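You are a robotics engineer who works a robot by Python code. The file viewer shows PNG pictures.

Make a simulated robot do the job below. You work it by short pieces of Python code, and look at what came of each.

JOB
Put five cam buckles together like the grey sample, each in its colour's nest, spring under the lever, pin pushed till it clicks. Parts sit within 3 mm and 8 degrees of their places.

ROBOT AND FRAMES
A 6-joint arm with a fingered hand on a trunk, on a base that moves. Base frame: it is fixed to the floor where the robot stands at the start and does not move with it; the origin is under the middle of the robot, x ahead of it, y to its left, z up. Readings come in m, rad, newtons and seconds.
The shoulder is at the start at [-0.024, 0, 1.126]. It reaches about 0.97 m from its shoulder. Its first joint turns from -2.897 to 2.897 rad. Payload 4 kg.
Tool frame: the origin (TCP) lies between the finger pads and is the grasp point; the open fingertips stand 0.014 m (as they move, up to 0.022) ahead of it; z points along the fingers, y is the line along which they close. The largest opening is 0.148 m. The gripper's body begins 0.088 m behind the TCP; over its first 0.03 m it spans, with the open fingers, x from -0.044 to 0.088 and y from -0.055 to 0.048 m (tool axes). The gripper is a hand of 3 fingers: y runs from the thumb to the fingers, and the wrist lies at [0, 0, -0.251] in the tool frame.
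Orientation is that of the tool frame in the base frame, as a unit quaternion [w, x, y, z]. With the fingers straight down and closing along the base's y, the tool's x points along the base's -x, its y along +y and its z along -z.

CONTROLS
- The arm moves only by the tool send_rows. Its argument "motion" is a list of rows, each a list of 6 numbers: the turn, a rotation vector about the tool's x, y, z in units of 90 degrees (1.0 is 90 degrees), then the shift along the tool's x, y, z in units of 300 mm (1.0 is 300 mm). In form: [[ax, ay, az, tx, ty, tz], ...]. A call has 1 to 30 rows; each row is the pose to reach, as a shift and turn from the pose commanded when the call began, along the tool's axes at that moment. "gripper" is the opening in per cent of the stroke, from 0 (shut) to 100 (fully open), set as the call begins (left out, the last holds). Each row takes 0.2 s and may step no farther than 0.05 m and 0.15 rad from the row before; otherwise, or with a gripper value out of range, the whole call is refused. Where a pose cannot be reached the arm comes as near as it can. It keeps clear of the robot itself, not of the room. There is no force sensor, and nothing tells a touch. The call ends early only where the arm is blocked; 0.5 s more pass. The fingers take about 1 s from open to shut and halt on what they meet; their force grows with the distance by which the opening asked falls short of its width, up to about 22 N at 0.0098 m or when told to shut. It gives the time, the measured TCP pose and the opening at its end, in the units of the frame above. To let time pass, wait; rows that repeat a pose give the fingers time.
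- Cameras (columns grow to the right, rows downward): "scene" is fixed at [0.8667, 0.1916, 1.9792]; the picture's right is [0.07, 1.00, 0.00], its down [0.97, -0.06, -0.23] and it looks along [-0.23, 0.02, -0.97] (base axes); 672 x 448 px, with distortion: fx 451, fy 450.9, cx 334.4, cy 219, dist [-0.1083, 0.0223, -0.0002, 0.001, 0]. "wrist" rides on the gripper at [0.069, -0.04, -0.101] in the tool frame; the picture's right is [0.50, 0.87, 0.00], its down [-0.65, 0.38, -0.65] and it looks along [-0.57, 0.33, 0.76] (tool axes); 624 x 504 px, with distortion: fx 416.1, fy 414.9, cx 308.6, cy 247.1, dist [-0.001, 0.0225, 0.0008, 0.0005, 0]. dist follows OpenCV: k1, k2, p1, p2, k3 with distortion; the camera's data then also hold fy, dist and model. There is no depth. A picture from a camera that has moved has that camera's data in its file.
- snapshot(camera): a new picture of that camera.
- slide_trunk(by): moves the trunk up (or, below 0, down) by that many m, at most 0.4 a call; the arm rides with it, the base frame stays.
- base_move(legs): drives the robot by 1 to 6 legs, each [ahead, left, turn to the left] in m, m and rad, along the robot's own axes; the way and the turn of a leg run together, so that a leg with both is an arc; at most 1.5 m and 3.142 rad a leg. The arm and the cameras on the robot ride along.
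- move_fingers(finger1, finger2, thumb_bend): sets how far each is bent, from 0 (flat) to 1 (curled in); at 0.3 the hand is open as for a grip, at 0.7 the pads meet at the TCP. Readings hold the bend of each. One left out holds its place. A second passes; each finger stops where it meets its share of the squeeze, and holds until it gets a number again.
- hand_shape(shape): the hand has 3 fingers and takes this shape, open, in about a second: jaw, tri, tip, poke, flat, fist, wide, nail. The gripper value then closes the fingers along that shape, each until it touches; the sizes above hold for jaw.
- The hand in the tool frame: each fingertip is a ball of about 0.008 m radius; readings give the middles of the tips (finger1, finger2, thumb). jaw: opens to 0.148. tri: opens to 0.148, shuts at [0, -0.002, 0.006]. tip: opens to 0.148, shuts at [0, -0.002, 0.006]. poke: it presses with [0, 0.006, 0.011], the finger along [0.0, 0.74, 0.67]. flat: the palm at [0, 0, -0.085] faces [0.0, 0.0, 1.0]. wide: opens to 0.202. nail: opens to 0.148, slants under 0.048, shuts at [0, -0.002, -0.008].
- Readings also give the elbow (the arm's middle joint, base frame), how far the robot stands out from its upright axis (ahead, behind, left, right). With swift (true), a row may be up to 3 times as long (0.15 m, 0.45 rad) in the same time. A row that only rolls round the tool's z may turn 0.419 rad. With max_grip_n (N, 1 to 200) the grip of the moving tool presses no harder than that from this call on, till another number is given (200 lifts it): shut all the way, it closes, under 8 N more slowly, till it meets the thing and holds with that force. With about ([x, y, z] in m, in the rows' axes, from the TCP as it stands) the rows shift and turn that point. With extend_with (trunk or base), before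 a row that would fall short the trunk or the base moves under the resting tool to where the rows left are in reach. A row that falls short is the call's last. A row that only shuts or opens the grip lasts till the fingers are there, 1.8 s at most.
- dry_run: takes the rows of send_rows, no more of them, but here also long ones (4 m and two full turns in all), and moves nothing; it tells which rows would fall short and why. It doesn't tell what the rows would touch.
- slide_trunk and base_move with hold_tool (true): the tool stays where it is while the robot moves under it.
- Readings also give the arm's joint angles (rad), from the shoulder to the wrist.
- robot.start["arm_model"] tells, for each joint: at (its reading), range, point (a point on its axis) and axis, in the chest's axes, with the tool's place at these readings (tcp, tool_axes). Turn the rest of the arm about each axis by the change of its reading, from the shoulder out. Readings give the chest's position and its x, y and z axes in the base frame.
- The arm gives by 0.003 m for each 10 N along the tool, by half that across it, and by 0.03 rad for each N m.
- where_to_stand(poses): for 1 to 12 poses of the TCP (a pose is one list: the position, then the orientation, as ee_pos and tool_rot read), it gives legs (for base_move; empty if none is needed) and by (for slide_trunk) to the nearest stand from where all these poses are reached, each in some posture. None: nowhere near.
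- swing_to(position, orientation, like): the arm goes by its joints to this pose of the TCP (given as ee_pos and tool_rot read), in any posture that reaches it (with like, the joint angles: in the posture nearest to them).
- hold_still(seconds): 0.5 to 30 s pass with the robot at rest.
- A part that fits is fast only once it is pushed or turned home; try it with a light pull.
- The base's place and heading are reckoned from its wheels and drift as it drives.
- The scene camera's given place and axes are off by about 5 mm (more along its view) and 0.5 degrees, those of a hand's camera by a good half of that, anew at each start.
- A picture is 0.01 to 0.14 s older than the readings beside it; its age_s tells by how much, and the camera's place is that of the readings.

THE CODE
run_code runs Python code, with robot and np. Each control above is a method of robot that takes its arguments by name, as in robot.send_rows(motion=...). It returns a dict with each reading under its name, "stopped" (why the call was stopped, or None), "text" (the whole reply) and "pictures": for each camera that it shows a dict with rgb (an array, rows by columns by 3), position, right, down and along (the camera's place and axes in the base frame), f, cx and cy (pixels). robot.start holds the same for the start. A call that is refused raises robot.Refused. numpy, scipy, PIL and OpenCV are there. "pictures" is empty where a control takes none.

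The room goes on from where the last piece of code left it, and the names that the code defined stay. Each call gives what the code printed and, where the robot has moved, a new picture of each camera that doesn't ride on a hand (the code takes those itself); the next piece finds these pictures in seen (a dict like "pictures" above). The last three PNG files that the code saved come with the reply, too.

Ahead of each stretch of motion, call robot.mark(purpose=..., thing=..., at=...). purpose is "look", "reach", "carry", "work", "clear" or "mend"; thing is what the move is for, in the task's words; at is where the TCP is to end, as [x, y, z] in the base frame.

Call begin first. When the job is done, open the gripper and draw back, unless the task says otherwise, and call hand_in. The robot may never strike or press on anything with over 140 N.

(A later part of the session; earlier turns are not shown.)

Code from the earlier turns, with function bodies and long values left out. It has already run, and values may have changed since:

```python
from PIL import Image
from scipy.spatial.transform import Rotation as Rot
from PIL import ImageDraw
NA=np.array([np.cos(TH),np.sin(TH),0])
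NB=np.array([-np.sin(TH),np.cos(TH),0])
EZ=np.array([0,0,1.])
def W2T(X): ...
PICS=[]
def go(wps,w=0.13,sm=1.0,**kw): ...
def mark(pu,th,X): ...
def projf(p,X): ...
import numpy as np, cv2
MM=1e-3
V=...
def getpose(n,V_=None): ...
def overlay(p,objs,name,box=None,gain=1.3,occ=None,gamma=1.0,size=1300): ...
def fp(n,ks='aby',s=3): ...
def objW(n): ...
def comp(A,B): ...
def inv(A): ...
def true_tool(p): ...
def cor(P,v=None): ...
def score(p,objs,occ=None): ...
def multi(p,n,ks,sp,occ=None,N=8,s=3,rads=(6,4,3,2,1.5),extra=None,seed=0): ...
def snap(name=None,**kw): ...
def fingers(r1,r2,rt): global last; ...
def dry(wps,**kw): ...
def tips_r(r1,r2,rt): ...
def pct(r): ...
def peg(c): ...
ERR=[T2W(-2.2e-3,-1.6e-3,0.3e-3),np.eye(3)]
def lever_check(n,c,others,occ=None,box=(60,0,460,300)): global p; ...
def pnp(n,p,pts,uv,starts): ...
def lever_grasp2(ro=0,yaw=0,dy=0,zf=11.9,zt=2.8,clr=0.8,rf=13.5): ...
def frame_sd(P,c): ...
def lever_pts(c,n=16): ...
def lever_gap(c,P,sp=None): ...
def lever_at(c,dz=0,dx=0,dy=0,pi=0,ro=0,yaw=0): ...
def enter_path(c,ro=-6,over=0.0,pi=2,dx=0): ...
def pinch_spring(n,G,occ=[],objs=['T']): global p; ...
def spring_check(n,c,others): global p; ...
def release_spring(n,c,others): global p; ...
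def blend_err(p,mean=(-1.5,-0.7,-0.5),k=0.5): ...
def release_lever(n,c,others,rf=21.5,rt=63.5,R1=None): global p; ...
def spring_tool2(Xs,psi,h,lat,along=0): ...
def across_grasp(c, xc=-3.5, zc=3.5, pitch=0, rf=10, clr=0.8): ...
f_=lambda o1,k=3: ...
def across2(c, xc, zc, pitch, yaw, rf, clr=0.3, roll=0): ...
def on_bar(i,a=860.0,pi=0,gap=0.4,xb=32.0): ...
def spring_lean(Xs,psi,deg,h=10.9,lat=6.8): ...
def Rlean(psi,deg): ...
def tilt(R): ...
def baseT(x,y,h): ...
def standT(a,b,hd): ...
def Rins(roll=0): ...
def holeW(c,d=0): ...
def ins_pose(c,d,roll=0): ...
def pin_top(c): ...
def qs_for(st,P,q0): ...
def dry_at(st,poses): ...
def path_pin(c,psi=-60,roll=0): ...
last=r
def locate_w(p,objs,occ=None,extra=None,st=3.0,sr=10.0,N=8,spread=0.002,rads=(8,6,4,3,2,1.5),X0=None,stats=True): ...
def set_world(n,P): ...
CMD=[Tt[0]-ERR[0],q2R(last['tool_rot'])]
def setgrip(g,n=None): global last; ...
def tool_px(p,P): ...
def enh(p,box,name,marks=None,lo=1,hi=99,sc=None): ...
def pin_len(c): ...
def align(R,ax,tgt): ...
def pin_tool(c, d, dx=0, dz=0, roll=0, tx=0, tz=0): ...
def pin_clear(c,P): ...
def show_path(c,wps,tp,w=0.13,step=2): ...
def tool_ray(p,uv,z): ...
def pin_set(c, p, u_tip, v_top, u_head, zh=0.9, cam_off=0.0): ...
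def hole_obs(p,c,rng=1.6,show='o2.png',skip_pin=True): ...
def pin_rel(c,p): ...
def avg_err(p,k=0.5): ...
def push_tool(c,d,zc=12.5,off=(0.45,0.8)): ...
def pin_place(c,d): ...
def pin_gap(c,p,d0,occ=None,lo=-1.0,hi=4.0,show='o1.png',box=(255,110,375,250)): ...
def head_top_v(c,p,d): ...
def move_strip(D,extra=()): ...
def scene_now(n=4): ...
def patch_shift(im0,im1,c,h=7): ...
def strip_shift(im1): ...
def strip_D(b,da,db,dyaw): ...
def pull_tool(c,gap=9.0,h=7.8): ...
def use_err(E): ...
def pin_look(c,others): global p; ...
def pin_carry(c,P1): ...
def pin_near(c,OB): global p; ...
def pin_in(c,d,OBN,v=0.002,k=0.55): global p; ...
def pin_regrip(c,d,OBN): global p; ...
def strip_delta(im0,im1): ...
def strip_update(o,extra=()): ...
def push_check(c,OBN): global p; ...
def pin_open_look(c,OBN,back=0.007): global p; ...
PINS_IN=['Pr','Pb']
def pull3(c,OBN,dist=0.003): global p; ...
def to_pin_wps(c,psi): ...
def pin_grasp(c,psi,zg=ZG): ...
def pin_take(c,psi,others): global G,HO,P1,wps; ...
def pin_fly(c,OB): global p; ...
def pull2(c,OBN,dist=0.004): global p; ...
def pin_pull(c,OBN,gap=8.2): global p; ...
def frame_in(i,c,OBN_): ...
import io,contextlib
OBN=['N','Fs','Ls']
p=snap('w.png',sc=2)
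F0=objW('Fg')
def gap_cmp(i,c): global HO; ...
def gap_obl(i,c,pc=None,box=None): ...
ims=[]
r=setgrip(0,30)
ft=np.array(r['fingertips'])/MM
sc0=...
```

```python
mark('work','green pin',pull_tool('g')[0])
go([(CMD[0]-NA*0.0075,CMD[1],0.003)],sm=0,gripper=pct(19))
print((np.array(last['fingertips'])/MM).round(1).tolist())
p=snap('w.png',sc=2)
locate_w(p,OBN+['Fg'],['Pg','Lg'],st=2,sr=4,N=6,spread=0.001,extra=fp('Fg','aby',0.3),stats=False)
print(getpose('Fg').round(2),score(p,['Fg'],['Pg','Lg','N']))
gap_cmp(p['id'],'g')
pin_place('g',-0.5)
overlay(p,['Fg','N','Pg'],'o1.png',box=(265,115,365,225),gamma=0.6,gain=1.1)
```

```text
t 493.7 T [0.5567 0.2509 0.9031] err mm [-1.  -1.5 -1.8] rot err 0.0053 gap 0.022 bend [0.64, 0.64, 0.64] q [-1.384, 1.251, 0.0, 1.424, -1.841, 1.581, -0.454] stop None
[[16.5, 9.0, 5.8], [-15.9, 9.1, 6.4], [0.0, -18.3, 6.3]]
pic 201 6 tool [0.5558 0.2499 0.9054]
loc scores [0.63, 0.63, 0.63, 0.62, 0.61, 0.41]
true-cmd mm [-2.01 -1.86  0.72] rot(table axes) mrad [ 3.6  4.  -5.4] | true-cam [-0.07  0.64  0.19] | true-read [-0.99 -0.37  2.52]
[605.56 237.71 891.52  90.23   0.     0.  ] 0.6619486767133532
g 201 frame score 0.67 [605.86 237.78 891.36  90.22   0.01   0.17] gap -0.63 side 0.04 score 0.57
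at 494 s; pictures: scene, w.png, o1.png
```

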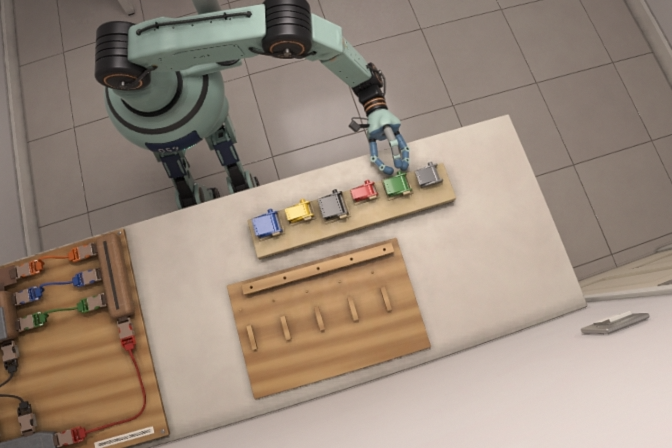

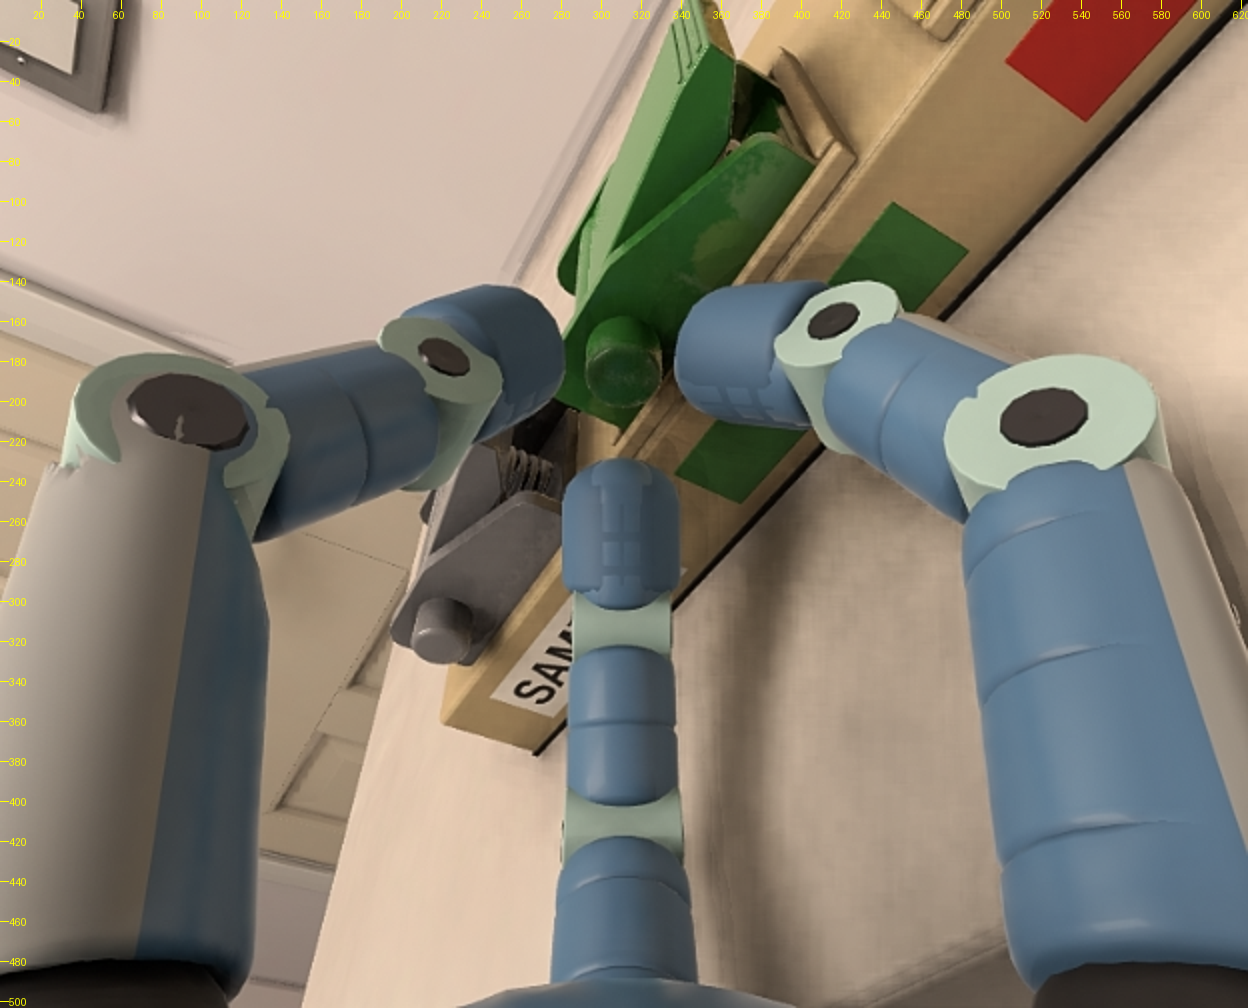

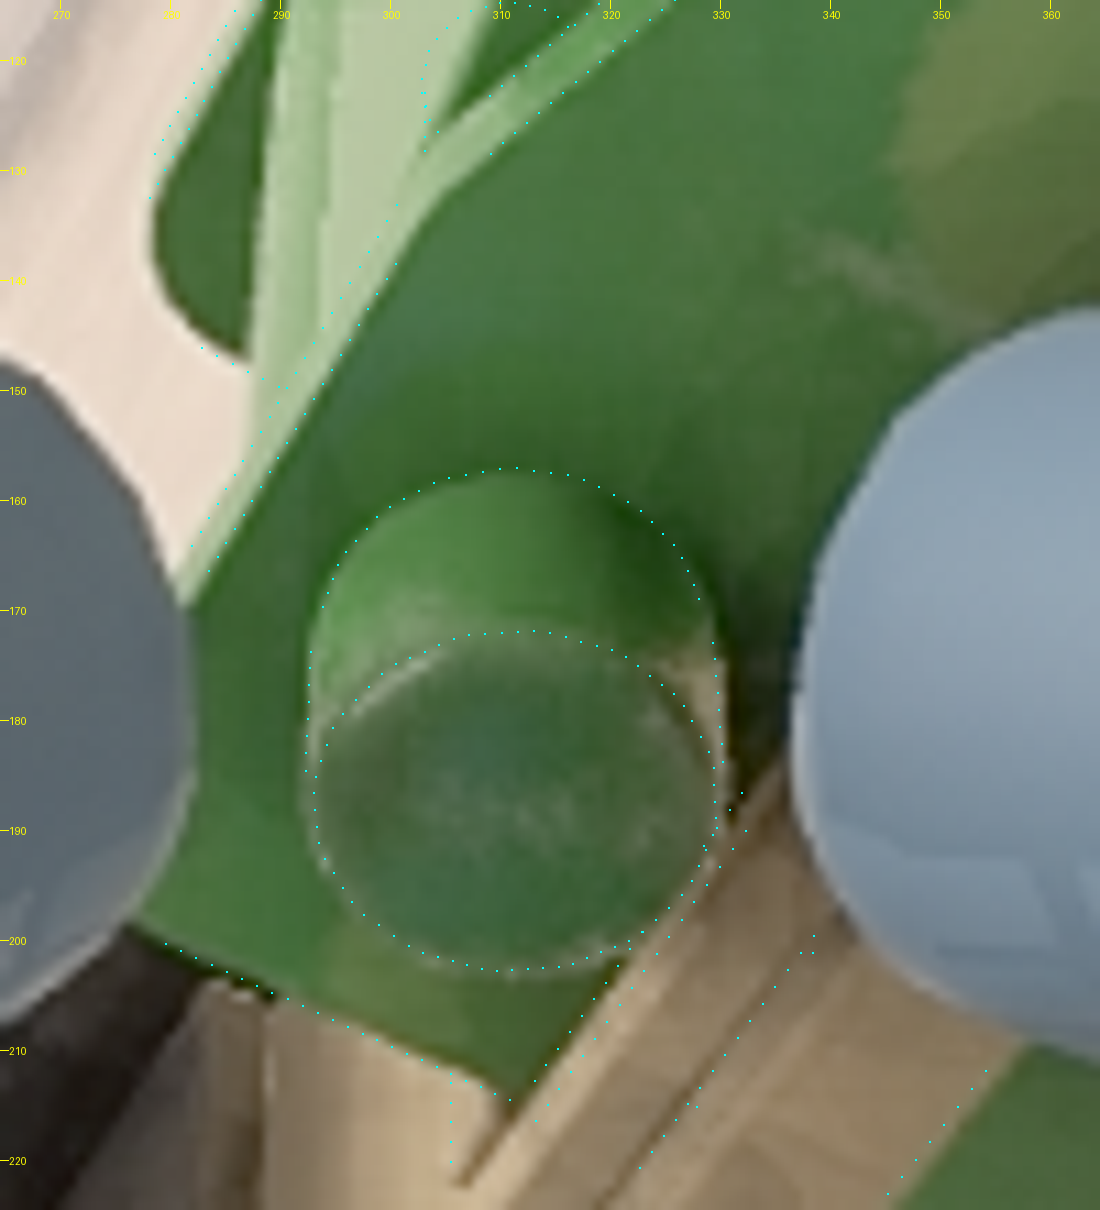

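```python
PINS_IN.append('Pg');pin_place('g',0)
avg_err(p,0.4)
Pp=pull_tool('g',8.0,7.6)
go([cor((Pp[0]-NA*0.008,Pp[1]),0.005),cor(Pp,0.004)],sm=0,max_grip_n=11)
p=snap('w0.png',sc=2)
locate_w(p,OBN+['Fg'],['Pg','Lg'],st=2,sr=4,N=4,spread=0.001,X0=CMD[0]+ERR[0],stats=False)
h=comp(inv(true_tool(p)),objW('Pg'))[0]/MM;print('head top in tool',h.round(2))
if abs(h[0]-0.45)<1.5 and 6.3<h[1]<10 and h[2]<5.3:
    fingers(7,7,None)
    p=snap('w.png',sc=2)
    locate_w(p,OBN,['Pg','Lg','Fg'],st=2,sr=4,N=4,spread=0.001,X0=CMD[0]+ERR[0],stats=False)
    multi(p,'Fg','aby',[.8,.3,.4],occ=['Pg','Lg','N'],N=6,s=1.5,rads=(3,2,1.5));pin_place('g',0)
    print((comp(inv(true_tool(p)),objW('Pg'))[0]/MM).round(2))
```

```text
t 494.8 T [0.5694 0.2526 0.9129] err mm [-1.3  0.   0.4] rot err 0.0078 gap 0.0219 bend [0.64, 0.64, 0.64] q [-1.365, 1.236, 0.0, 1.424, -1.859, 1.569, -0.466] stop None
pic 202 6 tool [0.5697 0.2515 0.9122]
loc scores [0.66, 0.65, 0.64, 0.35]
true-cmd mm [-2.7 -1.5  0.4] rot(table axes) mrad [ 5.5  3.9 -5.5] | true-cam [-1.74 -0.43  0.69] | true-read [-1.41 -1.53 -0.  ]
head top in tool [0.54 8.07 4.18]
t 496.0 T [0.5665 0.2525 0.9112] err mm [-4.2 -0.1 -1.3] rot err 0.0078 gap 0.0154 bend [0.65, 0.67, 0.64] q [-1.367, 1.236, 0.0, 1.424, -1.859, 1.567, -0.468] stop None
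[[14.6, 8.3, 7.5], [-10.9, 6.3, 8.6], [0.0, -18.3, 6.3]]
pic 203 6 tool [0.568  0.2525 0.9117]
loc scores [0.61, 0.53, 0.33, 0.23]
true-cmd mm [-3.9  -0.44  0.06] rot(table axes) mrad [4.1 4.2 1. ] | true-cam [-1.19 -0.4   0.9 ] | true-read [ 0.3  -0.34  1.35]
Fg scores [np.float64(0.81), np.float64(0.81), np.float64(0.81), np.float64(0.81), np.float64(0.74), np.float64(0.49)] -> [606.46 237.6  891.52  90.42   0.     0.  ]
[1.87 7.72 6.22]
at 496 s; pictures: scene, w0.png, w.png
```

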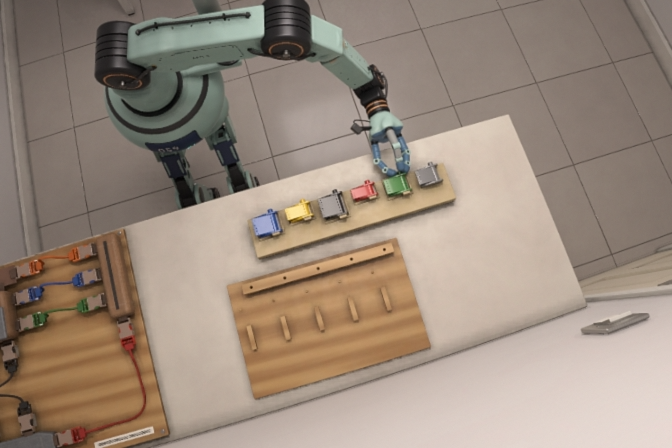

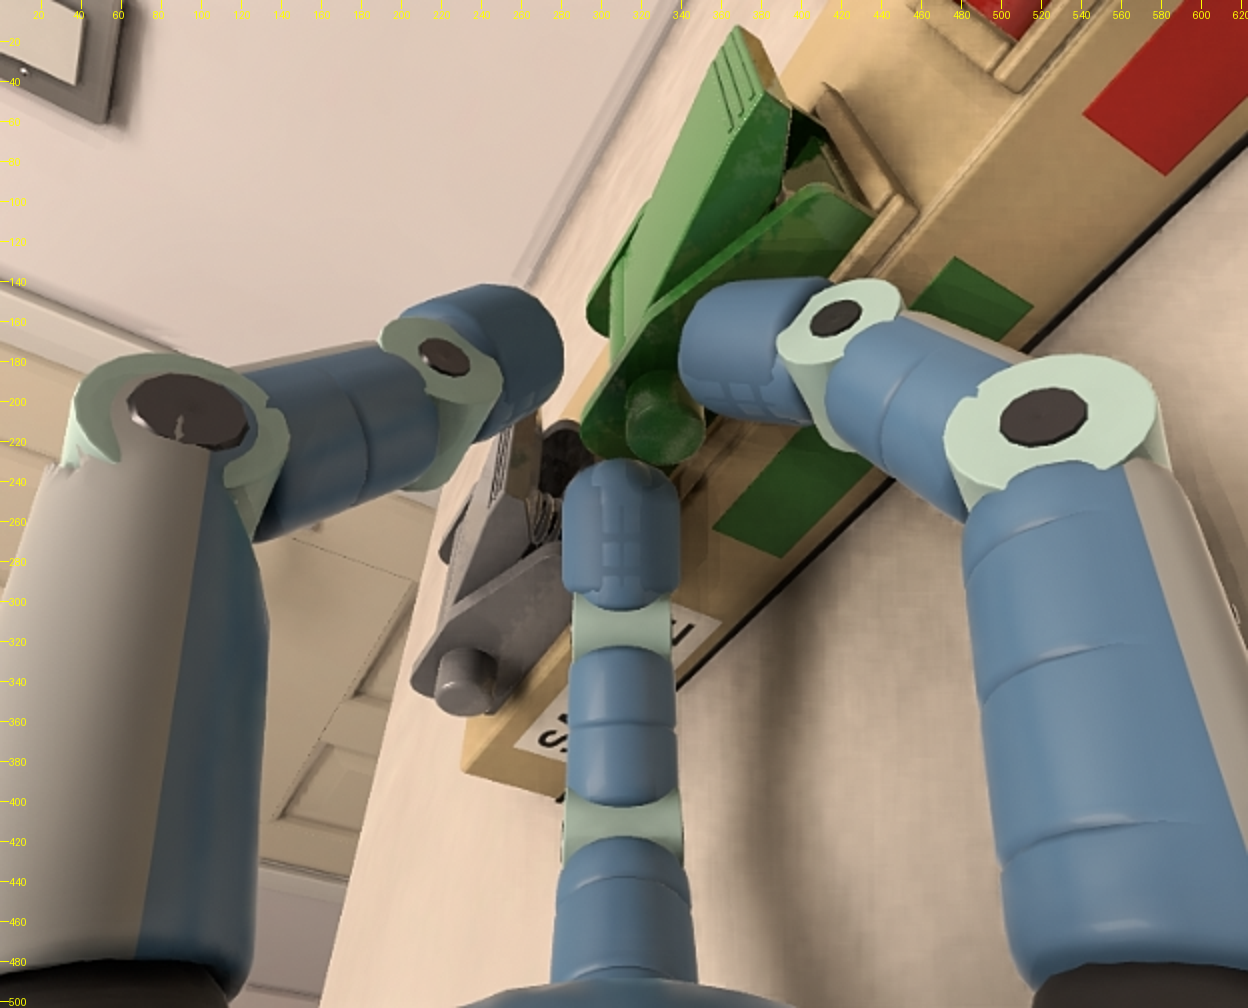

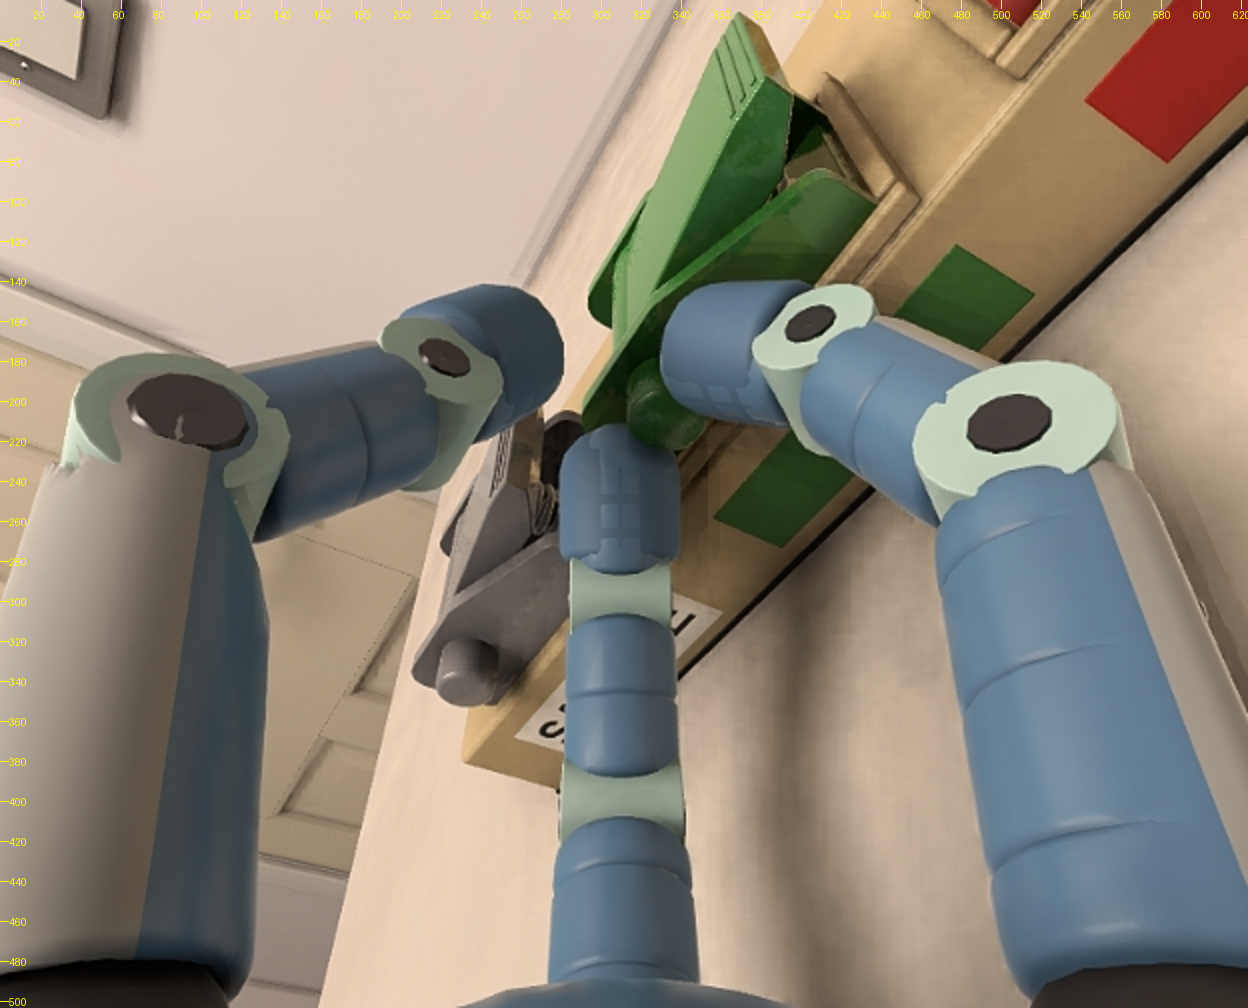

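```python
pull3('g',OBN,0.0048);print((comp(inv(true_tool(p)),objW('Pg'))[0]/MM).round(2))
```

```text
t 497.3 T [0.5651 0.2508 0.9118] err mm [-0.7 -1.7 -0.7] rot err 0.0076 gap 0.0143 bend [0.66, 0.65, 0.64] q [-1.372, 1.234, 0.0, 1.429, -1.854, 1.573, -0.464] stop None
[[13.7, 7.5, 6.7], [-11.2, 7.5, 8.8], [0.0, -18.3, 6.3]]
pic 204 6 tool [0.5654 0.2516 0.9115]
loc scores [0.63, 0.63, 0.62, 0.4]
true-cmd mm [-1.99 -1.74  0.8 ] rot(table axes) mrad [ 4.6  5.6 -4.3] | true-cam [-1.5  -0.76  1.76] | true-read [-1.28 -0.    1.49]
Fg scores [np.float64(0.79), np.float64(0.78), np.float64(0.77), np.float64(0.72), np.float64(0.64), np.float64(0.54)] -> [606.25 237.06 891.31  90.71   0.     0.07]
frame moved [-0.21 -0.54 -0.21  0.29  0.    0.07]
[1.26 8.62 8.88]
at 497 s; pictures: scene, w.png, o1.png
```

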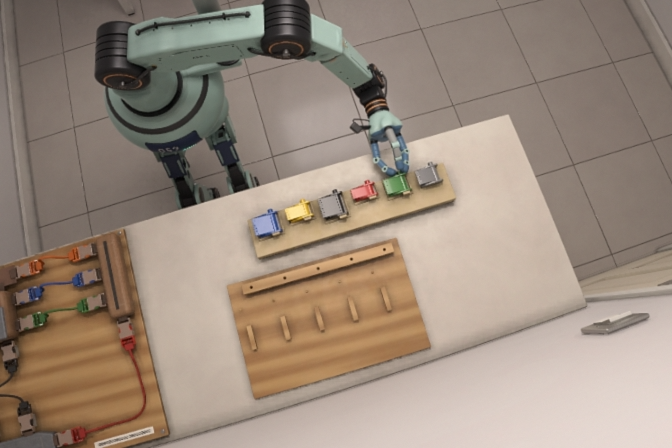

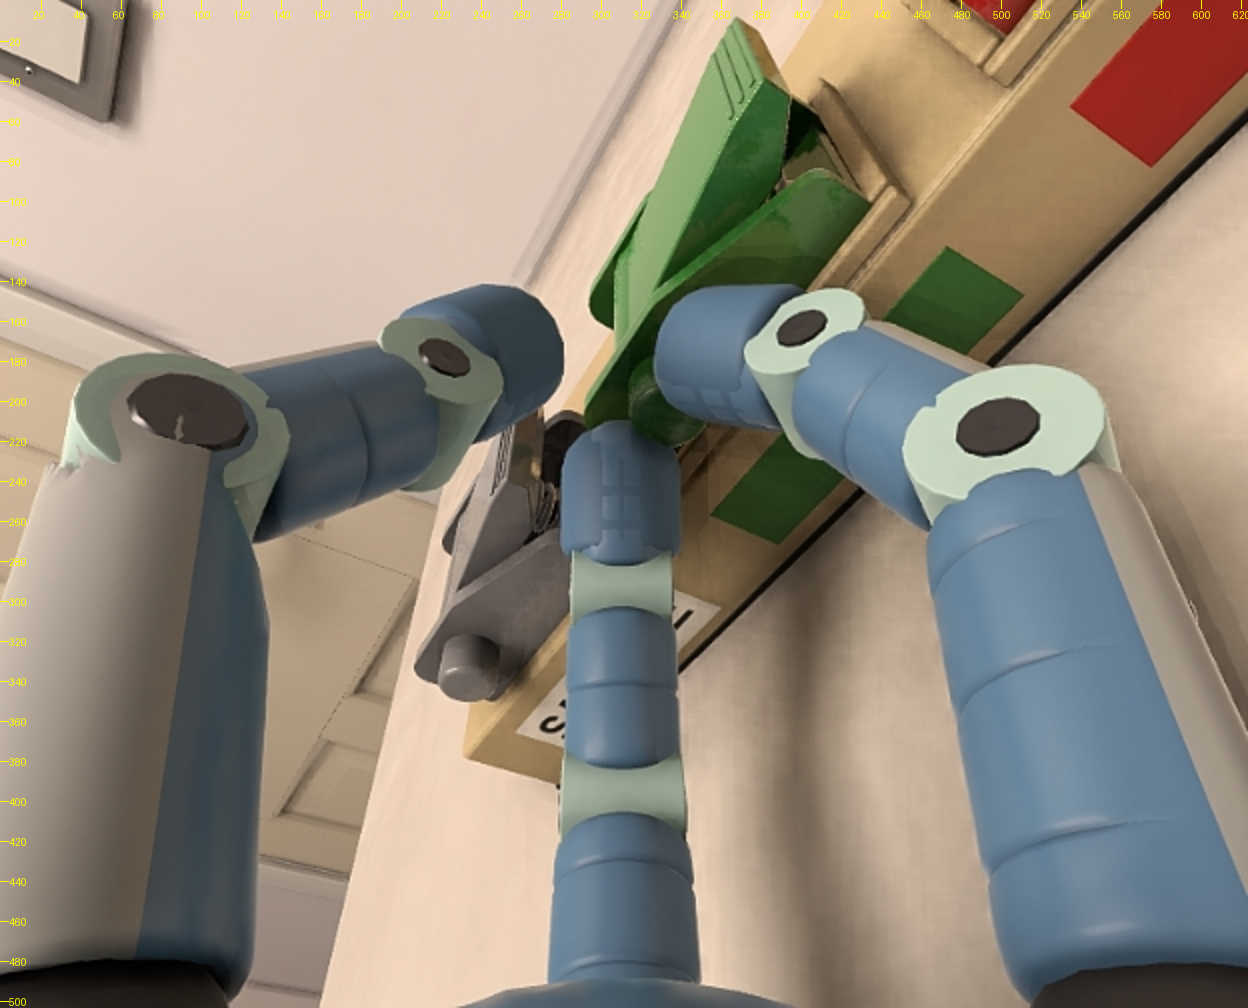

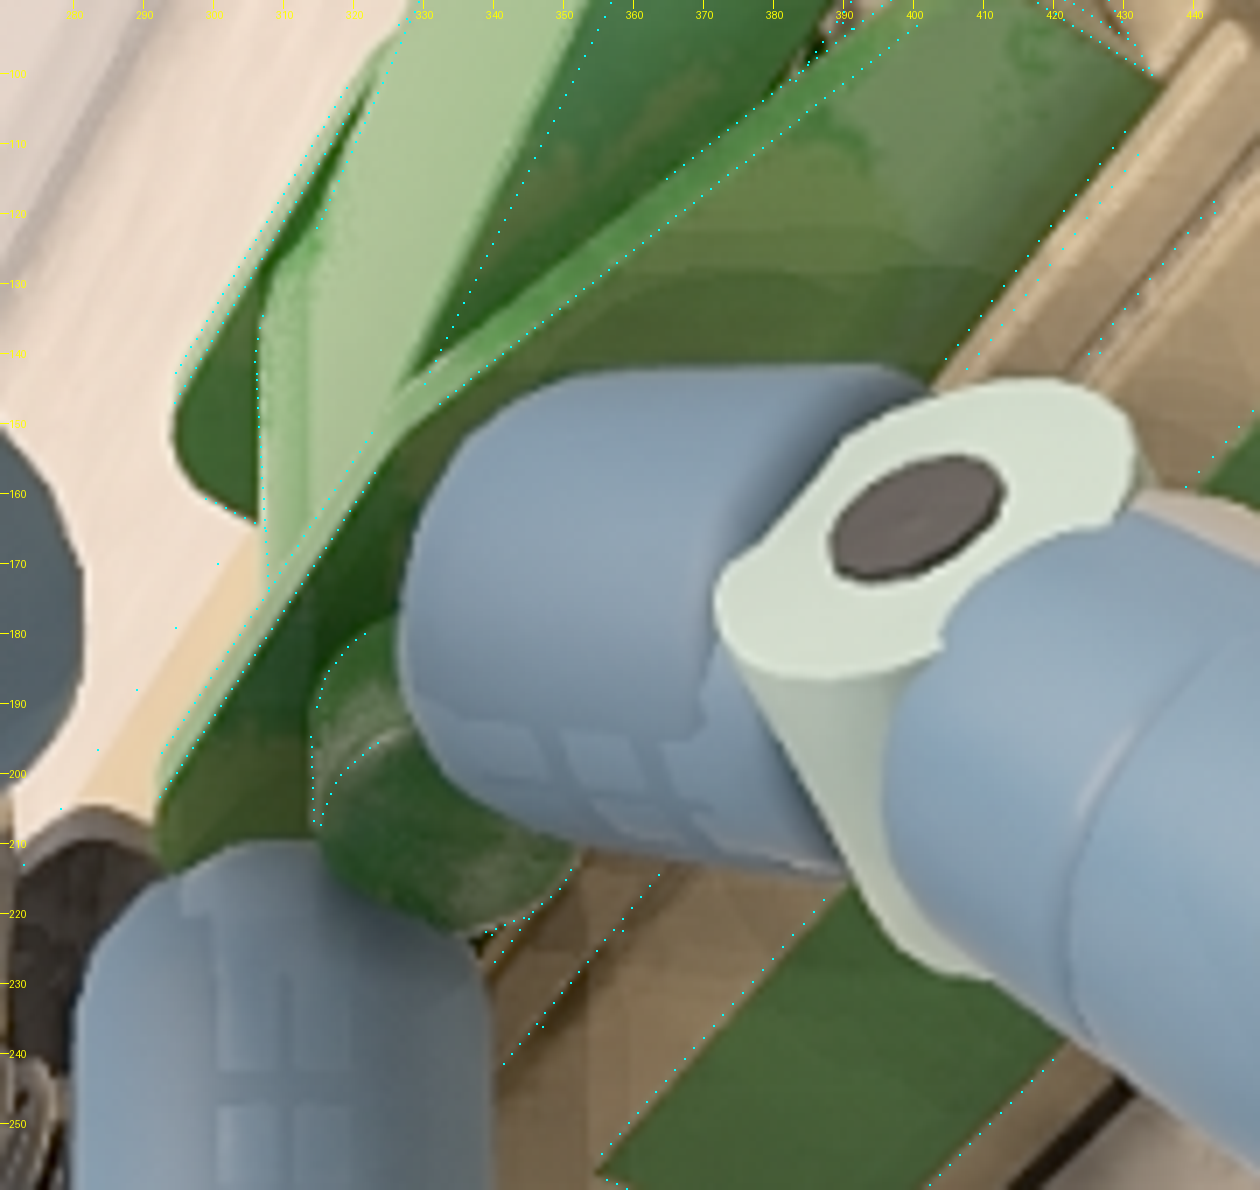

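```python
V['Fg.z']=891.52;V['Fg.r']=0.0;pin_place('g',0)
print([k for k in V if k.startswith('Sb') or k.startswith('Ss')])
def spr_pt(c):
    try: return objW('S'+c)[0]
    except Exception as e: print(e)
for c_ in 'bykrg':
    F=objW('F'+c_);s_=spr_pt(c_);print(c_,((s_-F[0])@F[1]/MM).round(1))
# list the pictures that look at each spring from the tail side
for c_ in 'bykrg':
    F=objW('F'+c_);S=spr_pt(c_)+EZ*0.0;S[2]=0.905;out=[]
    for i in range(60,len(PICS)):
        q=PICS[i];v=q['position']-S;d=np.linalg.norm(v);loc=v@F[1]/d
        uv=projf(q,S)[0]
        if (S-q['position'])@q['along']>0 and 10<uv[0]<614 and 10<uv[1]<494 and loc[0]<-0.55 and d<0.42: out.append((i,int(d*1000),int(np.degrees(np.arcsin(loc[2]))),round(float(loc[0]),2)))
    print(c_,out[-22:])
```

```text
[]
'Sb.a'
Traceback (most recent call last):
  File "code311", line 7, in <module>
    F=objW('F'+c_);s_=spr_pt(c_);print(c_,((s_-F[0])@F[1]/MM).round(1))
                                            ~~^~~~~
TypeError: unsupported operand type(s) for -: 'NoneType' and 'float'
at 497 s; pictures: none, as the robot has not moved
```

```python
print(sorted({k.split('.')[0] for k in V if '.' in k}))
print({k:round(v,2) for k,v in V.items() if '.' not in k and isinstance(v,(int,float))})
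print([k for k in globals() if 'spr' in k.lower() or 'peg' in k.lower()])
```

```text
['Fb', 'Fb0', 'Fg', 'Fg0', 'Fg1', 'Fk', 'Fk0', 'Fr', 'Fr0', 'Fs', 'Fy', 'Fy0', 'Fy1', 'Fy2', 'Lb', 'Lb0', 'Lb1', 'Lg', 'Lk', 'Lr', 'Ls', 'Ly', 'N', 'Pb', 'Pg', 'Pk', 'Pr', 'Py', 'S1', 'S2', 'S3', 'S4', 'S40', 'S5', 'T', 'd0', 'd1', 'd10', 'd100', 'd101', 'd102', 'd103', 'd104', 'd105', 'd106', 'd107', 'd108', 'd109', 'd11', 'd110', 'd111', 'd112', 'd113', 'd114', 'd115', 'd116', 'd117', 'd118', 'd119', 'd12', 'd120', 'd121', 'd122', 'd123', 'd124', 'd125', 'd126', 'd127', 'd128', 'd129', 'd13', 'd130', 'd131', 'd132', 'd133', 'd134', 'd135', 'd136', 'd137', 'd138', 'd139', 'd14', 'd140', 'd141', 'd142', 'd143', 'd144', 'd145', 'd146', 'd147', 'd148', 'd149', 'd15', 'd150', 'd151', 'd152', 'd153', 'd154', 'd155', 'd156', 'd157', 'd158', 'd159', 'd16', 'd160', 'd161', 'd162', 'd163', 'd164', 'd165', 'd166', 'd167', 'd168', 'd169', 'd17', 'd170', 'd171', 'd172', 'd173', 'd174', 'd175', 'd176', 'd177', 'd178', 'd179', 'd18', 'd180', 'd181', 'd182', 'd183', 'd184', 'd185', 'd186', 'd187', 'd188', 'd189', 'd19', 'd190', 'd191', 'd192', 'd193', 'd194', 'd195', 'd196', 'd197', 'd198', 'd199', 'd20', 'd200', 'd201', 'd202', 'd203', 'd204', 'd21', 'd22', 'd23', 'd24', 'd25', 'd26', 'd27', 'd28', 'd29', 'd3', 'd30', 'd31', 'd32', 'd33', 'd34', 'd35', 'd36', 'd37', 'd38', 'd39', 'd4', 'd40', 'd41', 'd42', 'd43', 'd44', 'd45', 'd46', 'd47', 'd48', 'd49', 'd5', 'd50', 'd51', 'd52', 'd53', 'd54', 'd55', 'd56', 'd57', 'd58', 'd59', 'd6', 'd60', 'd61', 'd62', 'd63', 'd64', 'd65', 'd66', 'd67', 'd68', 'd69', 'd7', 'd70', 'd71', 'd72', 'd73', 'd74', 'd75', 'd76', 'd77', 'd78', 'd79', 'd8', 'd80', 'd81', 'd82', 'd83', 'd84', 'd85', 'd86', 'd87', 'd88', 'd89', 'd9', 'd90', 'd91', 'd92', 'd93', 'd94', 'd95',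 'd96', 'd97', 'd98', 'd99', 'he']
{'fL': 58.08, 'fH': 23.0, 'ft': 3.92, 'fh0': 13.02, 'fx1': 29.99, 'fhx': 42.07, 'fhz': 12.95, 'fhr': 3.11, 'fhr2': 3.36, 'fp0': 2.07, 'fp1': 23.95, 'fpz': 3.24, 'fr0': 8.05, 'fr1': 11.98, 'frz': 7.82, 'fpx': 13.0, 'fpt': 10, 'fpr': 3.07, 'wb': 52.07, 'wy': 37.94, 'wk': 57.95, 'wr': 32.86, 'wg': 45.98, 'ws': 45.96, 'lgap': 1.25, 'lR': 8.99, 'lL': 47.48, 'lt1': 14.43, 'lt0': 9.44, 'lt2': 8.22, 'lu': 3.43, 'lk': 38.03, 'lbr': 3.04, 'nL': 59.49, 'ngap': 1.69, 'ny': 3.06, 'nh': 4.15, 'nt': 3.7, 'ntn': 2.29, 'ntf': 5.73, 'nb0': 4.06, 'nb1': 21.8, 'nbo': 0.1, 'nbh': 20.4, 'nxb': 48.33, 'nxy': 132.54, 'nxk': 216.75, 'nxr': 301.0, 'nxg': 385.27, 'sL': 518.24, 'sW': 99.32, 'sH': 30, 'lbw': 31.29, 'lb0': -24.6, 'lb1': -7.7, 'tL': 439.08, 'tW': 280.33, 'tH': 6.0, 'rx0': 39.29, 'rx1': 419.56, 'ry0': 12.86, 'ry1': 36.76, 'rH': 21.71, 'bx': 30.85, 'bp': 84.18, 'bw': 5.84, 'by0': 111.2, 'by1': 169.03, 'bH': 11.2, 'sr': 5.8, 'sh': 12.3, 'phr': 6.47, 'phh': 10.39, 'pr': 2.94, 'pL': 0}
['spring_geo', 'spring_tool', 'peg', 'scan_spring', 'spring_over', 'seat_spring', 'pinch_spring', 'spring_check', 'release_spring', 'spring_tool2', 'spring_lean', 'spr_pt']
at 497 s; pictures: none, as the robot has not moved
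```

```python
for n in ('S1','S2','S3','S4','S5'): print(n,(W2T(objW(n)[0])/MM).round(1))
for c_ in 'bykrg': print(c_,(W2T(peg(c_) if not isinstance(peg(c_),tuple) else peg(c_)[0])/MM).round(1))
for c_ in 'bykrg':
    F=objW('F'+c_);S=F[0]+F[1]@np.array([-13,0,11])*MM;out=[]
    for i in range(60,len(PICS)):
        q=PICS[i];v=q['position']-S;d=np.linalg.norm(v);loc=v@F[1]/d
        uv=projf(q,S)[0]
        if (S-q['position'])@q['along']>0 and 10<uv[0]<614 and 10<uv[1]<494 and loc[0]<-0.3 and d<0.45: out.append((i,int(d*1000),int(np.degrees(np.arcsin(loc[2]))),round(float(loc[0]),2)))
    print(c_,out[-16:])
```

```text
S1 [602.5 -30.9 894.7]
S2 [605.7 222.8 894.7]
S3 [612.9  53.1 894.7]
S4 [ 610.4 -114.6  894.6]
S5 [600.  137.1 894.7]
b [ 610.6 -115.3  894.6]
y [603.2 -31.1 894.7]
k [612.9  52.9 894.7]
r [600.1 137.3 894.6]
g [606.4 221.1 894.7]
b []
y [(143, 240, 10, -0.51), (144, 230, 10, -0.52), (145, 219, 10, -0.54), (146, 206, 11, -0.57), (147, 197, 12, -0.6), (148, 210, 11, -0.57), (149, 202, 12, -0.6), (150, 196, 12, -0.62), (151, 202, 12, -0.6), (152, 191, 15, -0.64), (153, 192, 15, -0.63), (154, 190, 14, -0.64), (155, 192, 15, -0.64), (156, 193, 15, -0.63)]
k [(156, 261, 11, -0.8), (157, 365, 25, -0.85), (176, 233, 10, -0.53), (177, 225, 11, -0.55), (178, 214, 12, -0.58), (179, 203, 12, -0.61), (180, 216, 11, -0.58), (181, 203, 11, -0.62), (182, 203, 11, -0.62), (183, 205, 11, -0.61), (184, 197, 14, -0.62), (185, 202, 14, -0.61), (186, 197, 14, -0.62), (187, 198, 14, -0.62), (188, 199, 14, -0.62), (189, 201, 14, -0.61)]
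r [(171, 191, 15, -0.65), (172, 192, 14, -0.64), (176, 279, 8, -0.74), (177, 273, 9, -0.76), (178, 265, 9, -0.78), (179, 256, 10, -0.81), (180, 266, 9, -0.78), (181, 257, 9, -0.81), (182, 257, 9, -0.81), (183, 258, 9, -0.81), (184, 252, 11, -0.82), (185, 255, 11, -0.81), (186, 252, 11, -0.81), (187, 252, 11, -0.81), (188, 253, 11, -0.81), (189, 254, 11, -0.81)]
g [(171, 258, 11, -0.81), (172, 259, 11, -0.8), (176, 349, 6, -0.83), (177, 345, 7, -0.85), (178, 338, 7, -0.86), (179, 331, 7, -0.88), (180, 340, 7, -0.86), (181, 332, 7, -0.88), (182, 332, 7, -0.88), (183, 333, 7, -0.88), (184, 327, 8, -0.89), (185, 330, 8, -0.88), (186, 327, 8, -0.89), (187, 327, 8, -0.89), (188, 328, 8, -0.88), (189, 329, 8, -0.88)]
at 497 s; pictures: none, as the robot has not moved
```

```python
def spr_crop(i,c,R=26,sc=8):
    q=PICS[i];svV=dict(V)
    with contextlib.redirect_stdout(io.StringIO()):
        multi(q,'F'+c,'aby',[1.5,.4,.4],occ=['P'+c,'L'+c,'N'],N=8,s=4,rads=(5,3,2,1.5))
    F=objW('F'+c);an=np.linspace(0,2*np.pi,28,endpoint=False)
    c0=projf(q,F[0]+F[1]@np.array([-16,0,12])*MM)[0];u,v=c0.astype(int);x0,y0=u-R,max(v-R,0)
    a=q['rgb'][y0:y0+2*R,x0:x0+2*R].astype(float);a=np.clip((a/np.percentile(a,97))**0.6,0,1)
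    I=Image.fromarray((a*255).astype(np.uint8)).resize((2*R*sc,2*R*sc),Image.BICUBIC);d=ImageDraw.Draw(I)
    for z in (3.2,15.3):
        for w in (projf(q,F[0]+(np.c_[-16+5.8*np.cos(an),5.8*np.sin(an),np.full(28,z)]*MM)@F[1].T)-[x0,y0]+.5)*sc: d.ellipse([w[0]-1.5,w[1]-1.5,w[0]+1.5,w[1]+1.5],fill=(0,255,255))
    d.text((4,4),'%s %d'%(c,i),fill=(255,255,255))
    V.clear();V.update(svV);return np.array(I)
sel=[(152,'y'),(188,'y'),(189,'k'),(189,'r'),(172,'g'),(204,'g'),(152,'b'),(150,'b'),(204,'s')]
ims=[spr_crop(*s) for s in sel]
Image.fromarray(np.concatenate([np.concatenate(ims[k:k+3],1) for k in (0,3,6)],0)).save('o1.png')
c_='b';F=objW('Fb');S=F[0]+F[1]@np.array([-16,0,11])*MM;out=[]
for i in range(30,len(PICS)):
    q=PICS[i];v=q['position']-S;d=np.linalg.norm(v);loc=v@F[1]/d;uv=projf(q,S)[0]
    if (S-q['position'])@q['along']>0 and 10<uv[0]<614 and 10<uv[1]<494 and d<0.45: out.append((i,int(d*1000),int(np.degrees(np.arcsin(loc[2]))),round(float(loc[0]),2)))
print(out)
```

```text
Traceback (most recent call last):
  File "code314", line 14, in <module>
    ims=[spr_crop(*s) for s in sel]
         ~~~~~~~~^^^^
  File "code314", line 4, in spr_crop
    multi(q,'F'+c,'aby',[1.5,.4,.4],occ=['P'+c,'L'+c,'N'],N=8,s=4,rads=(5,3,2,1.5))
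    ~~~~~^^^^^^^^^^^^^^^^^^^^^^^^^^^^^^^^^^^^^^^^^^^^^^^^^^^^^^^^^^^^^^^^^^^^^^^^^^
  File "code29", line 15, in multi
    for k,v in zip(keys,res[0][1]): V[k]=float(v)
                        ~~~^^^
IndexError: list index out of range
at 497 s; pictures: none, as the robot has not moved
```

```python
rng=np.random.default_rng(0)
for i in range(8): e=rng.normal(size=3)*np.array([1.5,.4,.4])
for k_,e_ in zip('aby',e): V['Fs.'+k_]-=float(e_)
print(getpose('Fs').round(2))
def spr_crop(i,c,R=26,sc=8):
    q=PICS[i];svV=dict(V)
    try:
        with contextlib.redirect_stdout(io.StringIO()):
            multi(q,'F'+c,'aby',[1.5,.4,.4],occ=(['P'+c] if c!='s' else [])+['L'+c,'N'],N=8,s=4,rads=(5,3,2,1.5))
        F=objW('F'+c)
    finally:
        V.clear();V.update(svV)
    an=np.linspace(0,2*np.pi,28,endpoint=False)
    c0=projf(q,F[0]+F[1]@np.array([-16,0,12])*MM)[0];u,v=c0.astype(int);x0,y0=u-R,max(v-R,0)
    a=q['rgb'][y0:y0+2*R,x0:x0+2*R].astype(float);a=np.clip((a/np.percentile(a,97))**0.6,0,1)
    I=Image.fromarray((a*255).astype(np.uint8)).resize((2*R*sc,2*R*sc),Image.BICUBIC);d=ImageDraw.Draw(I)
    for z in (3.2,15.3):
        for w in (projf(q,F[0]+(np.c_[-16+5.8*np.cos(an),5.8*np.sin(an),np.full(28,z)]*MM)@F[1].T)-[x0,y0]+.5)*sc: d.ellipse([w[0]-1.5,w[1]-1.5,w[0]+1.5,w[1]+1.5],fill=(0,255,255))
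    d.text((4,4),'%s %d'%(c,i),fill=(255,255,255));return np.array(I)
ims=[spr_crop(*s) for s in sel]
Image.fromarray(np.concatenate([np.concatenate(ims[k:k+3],1) for k in (0,3,6)],0)).save('o1.png')
F=objW('Fb');S=F[0]+F[1]@np.array([-16,0,11])*MM;out=[]
for i in range(30,len(PICS)):
    q=PICS[i];v=q['position']-S;d=np.linalg.norm(v);loc=v@F[1]/d;uv=projf(q,S)[0]
    if (S-q['position'])@q['along']>0 and 10<uv[0]<614 and 10<uv[1]<494 and d<0.45: out.append((i,int(d*1000),int(np.degrees(np.arcsin(loc[2]))),round(float(loc[0]),2)))
print(out)
```

```text
[605.55 321.4  891.44  90.08   0.     0.  ]
[(46, 137, 62, -0.0), (47, 129, 61, 0.0), (48, 156, 67, -0.0), (49, 338, 19, 0.04), (51, 153, 63, 0.22), (52, 143, 62, 0.24), (53, 133, 60, 0.26), (54, 159, 65, 0.22), (60, 352, 18, 0.28), (78, 432, 15, 0.61), (80, 255, 34, 0.8), (81, 431, 15, 0.61), (83, 433, 14, 0.62), (84, 256, 33, 0.81), (85, 249, 29, 0.83), (86, 242, 27, 0.85), (87, 259, 34, 0.79), (91, 163, 48, 0.56), (92, 157, 46, 0.58), (93, 180, 53, 0.51), (94, 290, 21, 0.09), (95, 281, 16, 0.1), (96, 289, 20, 0.09), (98, 351, 19, 0.28), (100, 350, 18, 0.29), (101, 192, 47, 0.64), (102, 181, 41, 0.68), (103, 173, 39, 0.7), (104, 195, 47, 0.62), (117, 423, 15, 0.62), (120, 423, 15, 0.63), (143, 215, 11, -0.17), (144, 204, 11, -0.17), (145, 193, 12, -0.18), (146, 178, 13, -0.19), (147, 166, 14, -0.2), (148, 181, 13, -0.19), (149, 170, 14, -0.21), (150, 164, 15, -0.22), (151, 170, 14, -0.21), (152, 156, 18, -0.24), (153, 158, 18, -0.23), (154, 156, 18, -0.23), (155, 157, 18, -0.24), (156, 158, 18, -0.23)]
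at 497 s; pictures: o1.png
```

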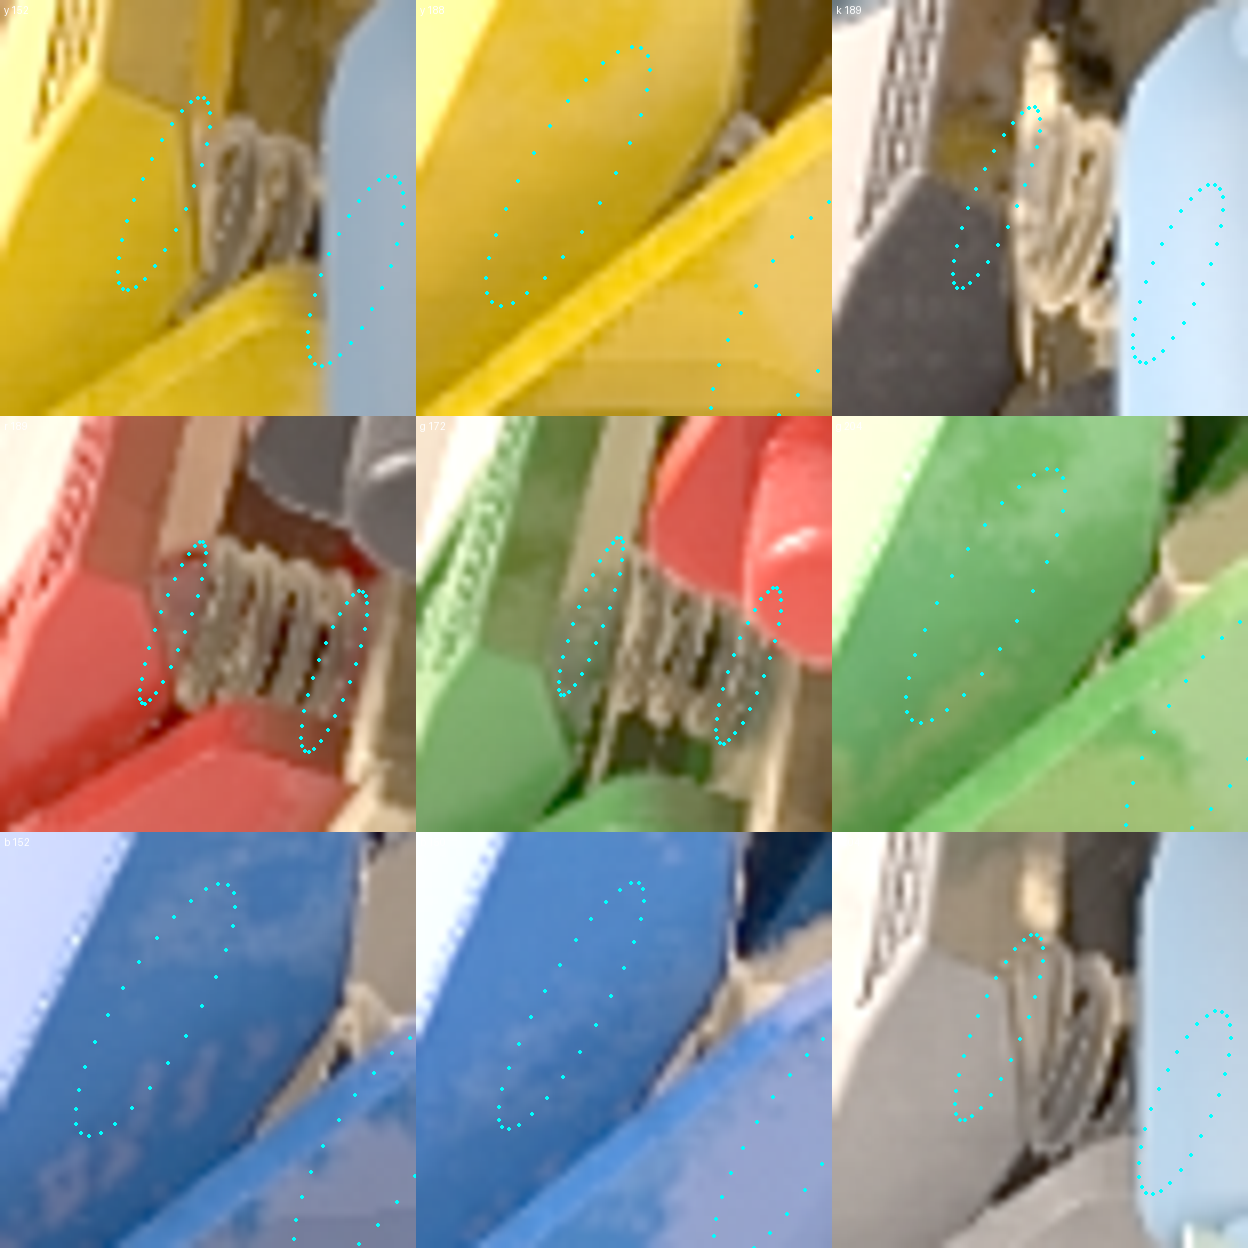

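```python
X0,R0=CMD[0].copy(),CMD[1].copy()
Xe=X0-NA*0.085+EZ*0.11-NB*0.03
mark('clear','green pin',Xe)
sc0=scene_now()
setgrip(pct(20),30)
w1=[(X0-NA*0.014+EZ*0.006,R0,0.012),(X0-NA*0.04+EZ*0.045-NB*0.008,R0,0.025)]
show_path(None,w1+[(Xe,R0)],tips_r(20,20,20));dry(w1+[(Xe,R0)])
go(w1)
p1=snap('w0.png',sc=2)
go([(Xe,R0,0.02)],gripper=100)
p=snap('w.png',sc=2)
sc1=scene_now();o=strip_delta(sc0,sc1)
```

```text
t 498.4 T [0.5651 0.2508 0.9119] err mm [-0.7 -1.7 -0.6] rot err 0.0064 gap 0.0241 bend [0.63, 0.63, 0.63] q [-1.372, 1.234, 0.0, 1.429, -1.852, 1.574, -0.464] stop None
[[17.8, 10.0, 5.9], [-18.0, 11.0, 6.8], [-0.4, -19.6, 6.1]]
[0.563 0.253 0.914] [-1.38  1.23  0.    1.43 -1.85  1.58 -0.47] 0.0 (2.3, 'N', 'f1') 
[0.546 0.25  0.929] [-1.41  1.19  0.    1.48 -1.82  1.59 -0.47] 0.0 (17.7, 'Pg', 'f1') 
[0.517 0.24  0.97 ] [-1.47  1.08  0.    1.6  -1.77  1.62 -0.47] 0.0 (59.2, 'Pg', 'f2') 
[0.486 0.225 1.015] [-1.53  0.96  0.    1.71 -1.71  1.65 -0.47] 0.0 (113.1, 'Pg', 'f2') 
[0.481 0.223 1.022] [-1.54  0.94  0.    1.73 -1.7   1.66 -0.47] 0.0 (122.2, 'Pg', 'f2') 
8 every row is in reach
t 500.1 T [0.5255 0.2429 0.9571] err mm [-0.3 -1.6 -0.4] rot err 0.0076 gap 0.0234 bend [0.64, 0.63, 0.64] q [-1.45, 1.117, 0.0, 1.562, -1.784, 1.611, -0.457] stop None
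pic 205 6 tool [0.5239 0.2419 0.9587]
t 501.9 T [0.4803 0.2217 1.0214] err mm [-0.5 -0.9 -1.1] rot err 0.0076 gap 0.1464 bend [0.3, 0.3, 0.31] q [-1.545, 0.946, 0.0, 1.731, -1.698, 1.653, -0.466] stop None
pic 206 6 tool [0.479  0.2221 1.0218]
strip ends moved (right,left) mm [ 0.01 -0.01] [-0.01  0.02]
at 502 s; pictures: scene, w0.png, w.png
```

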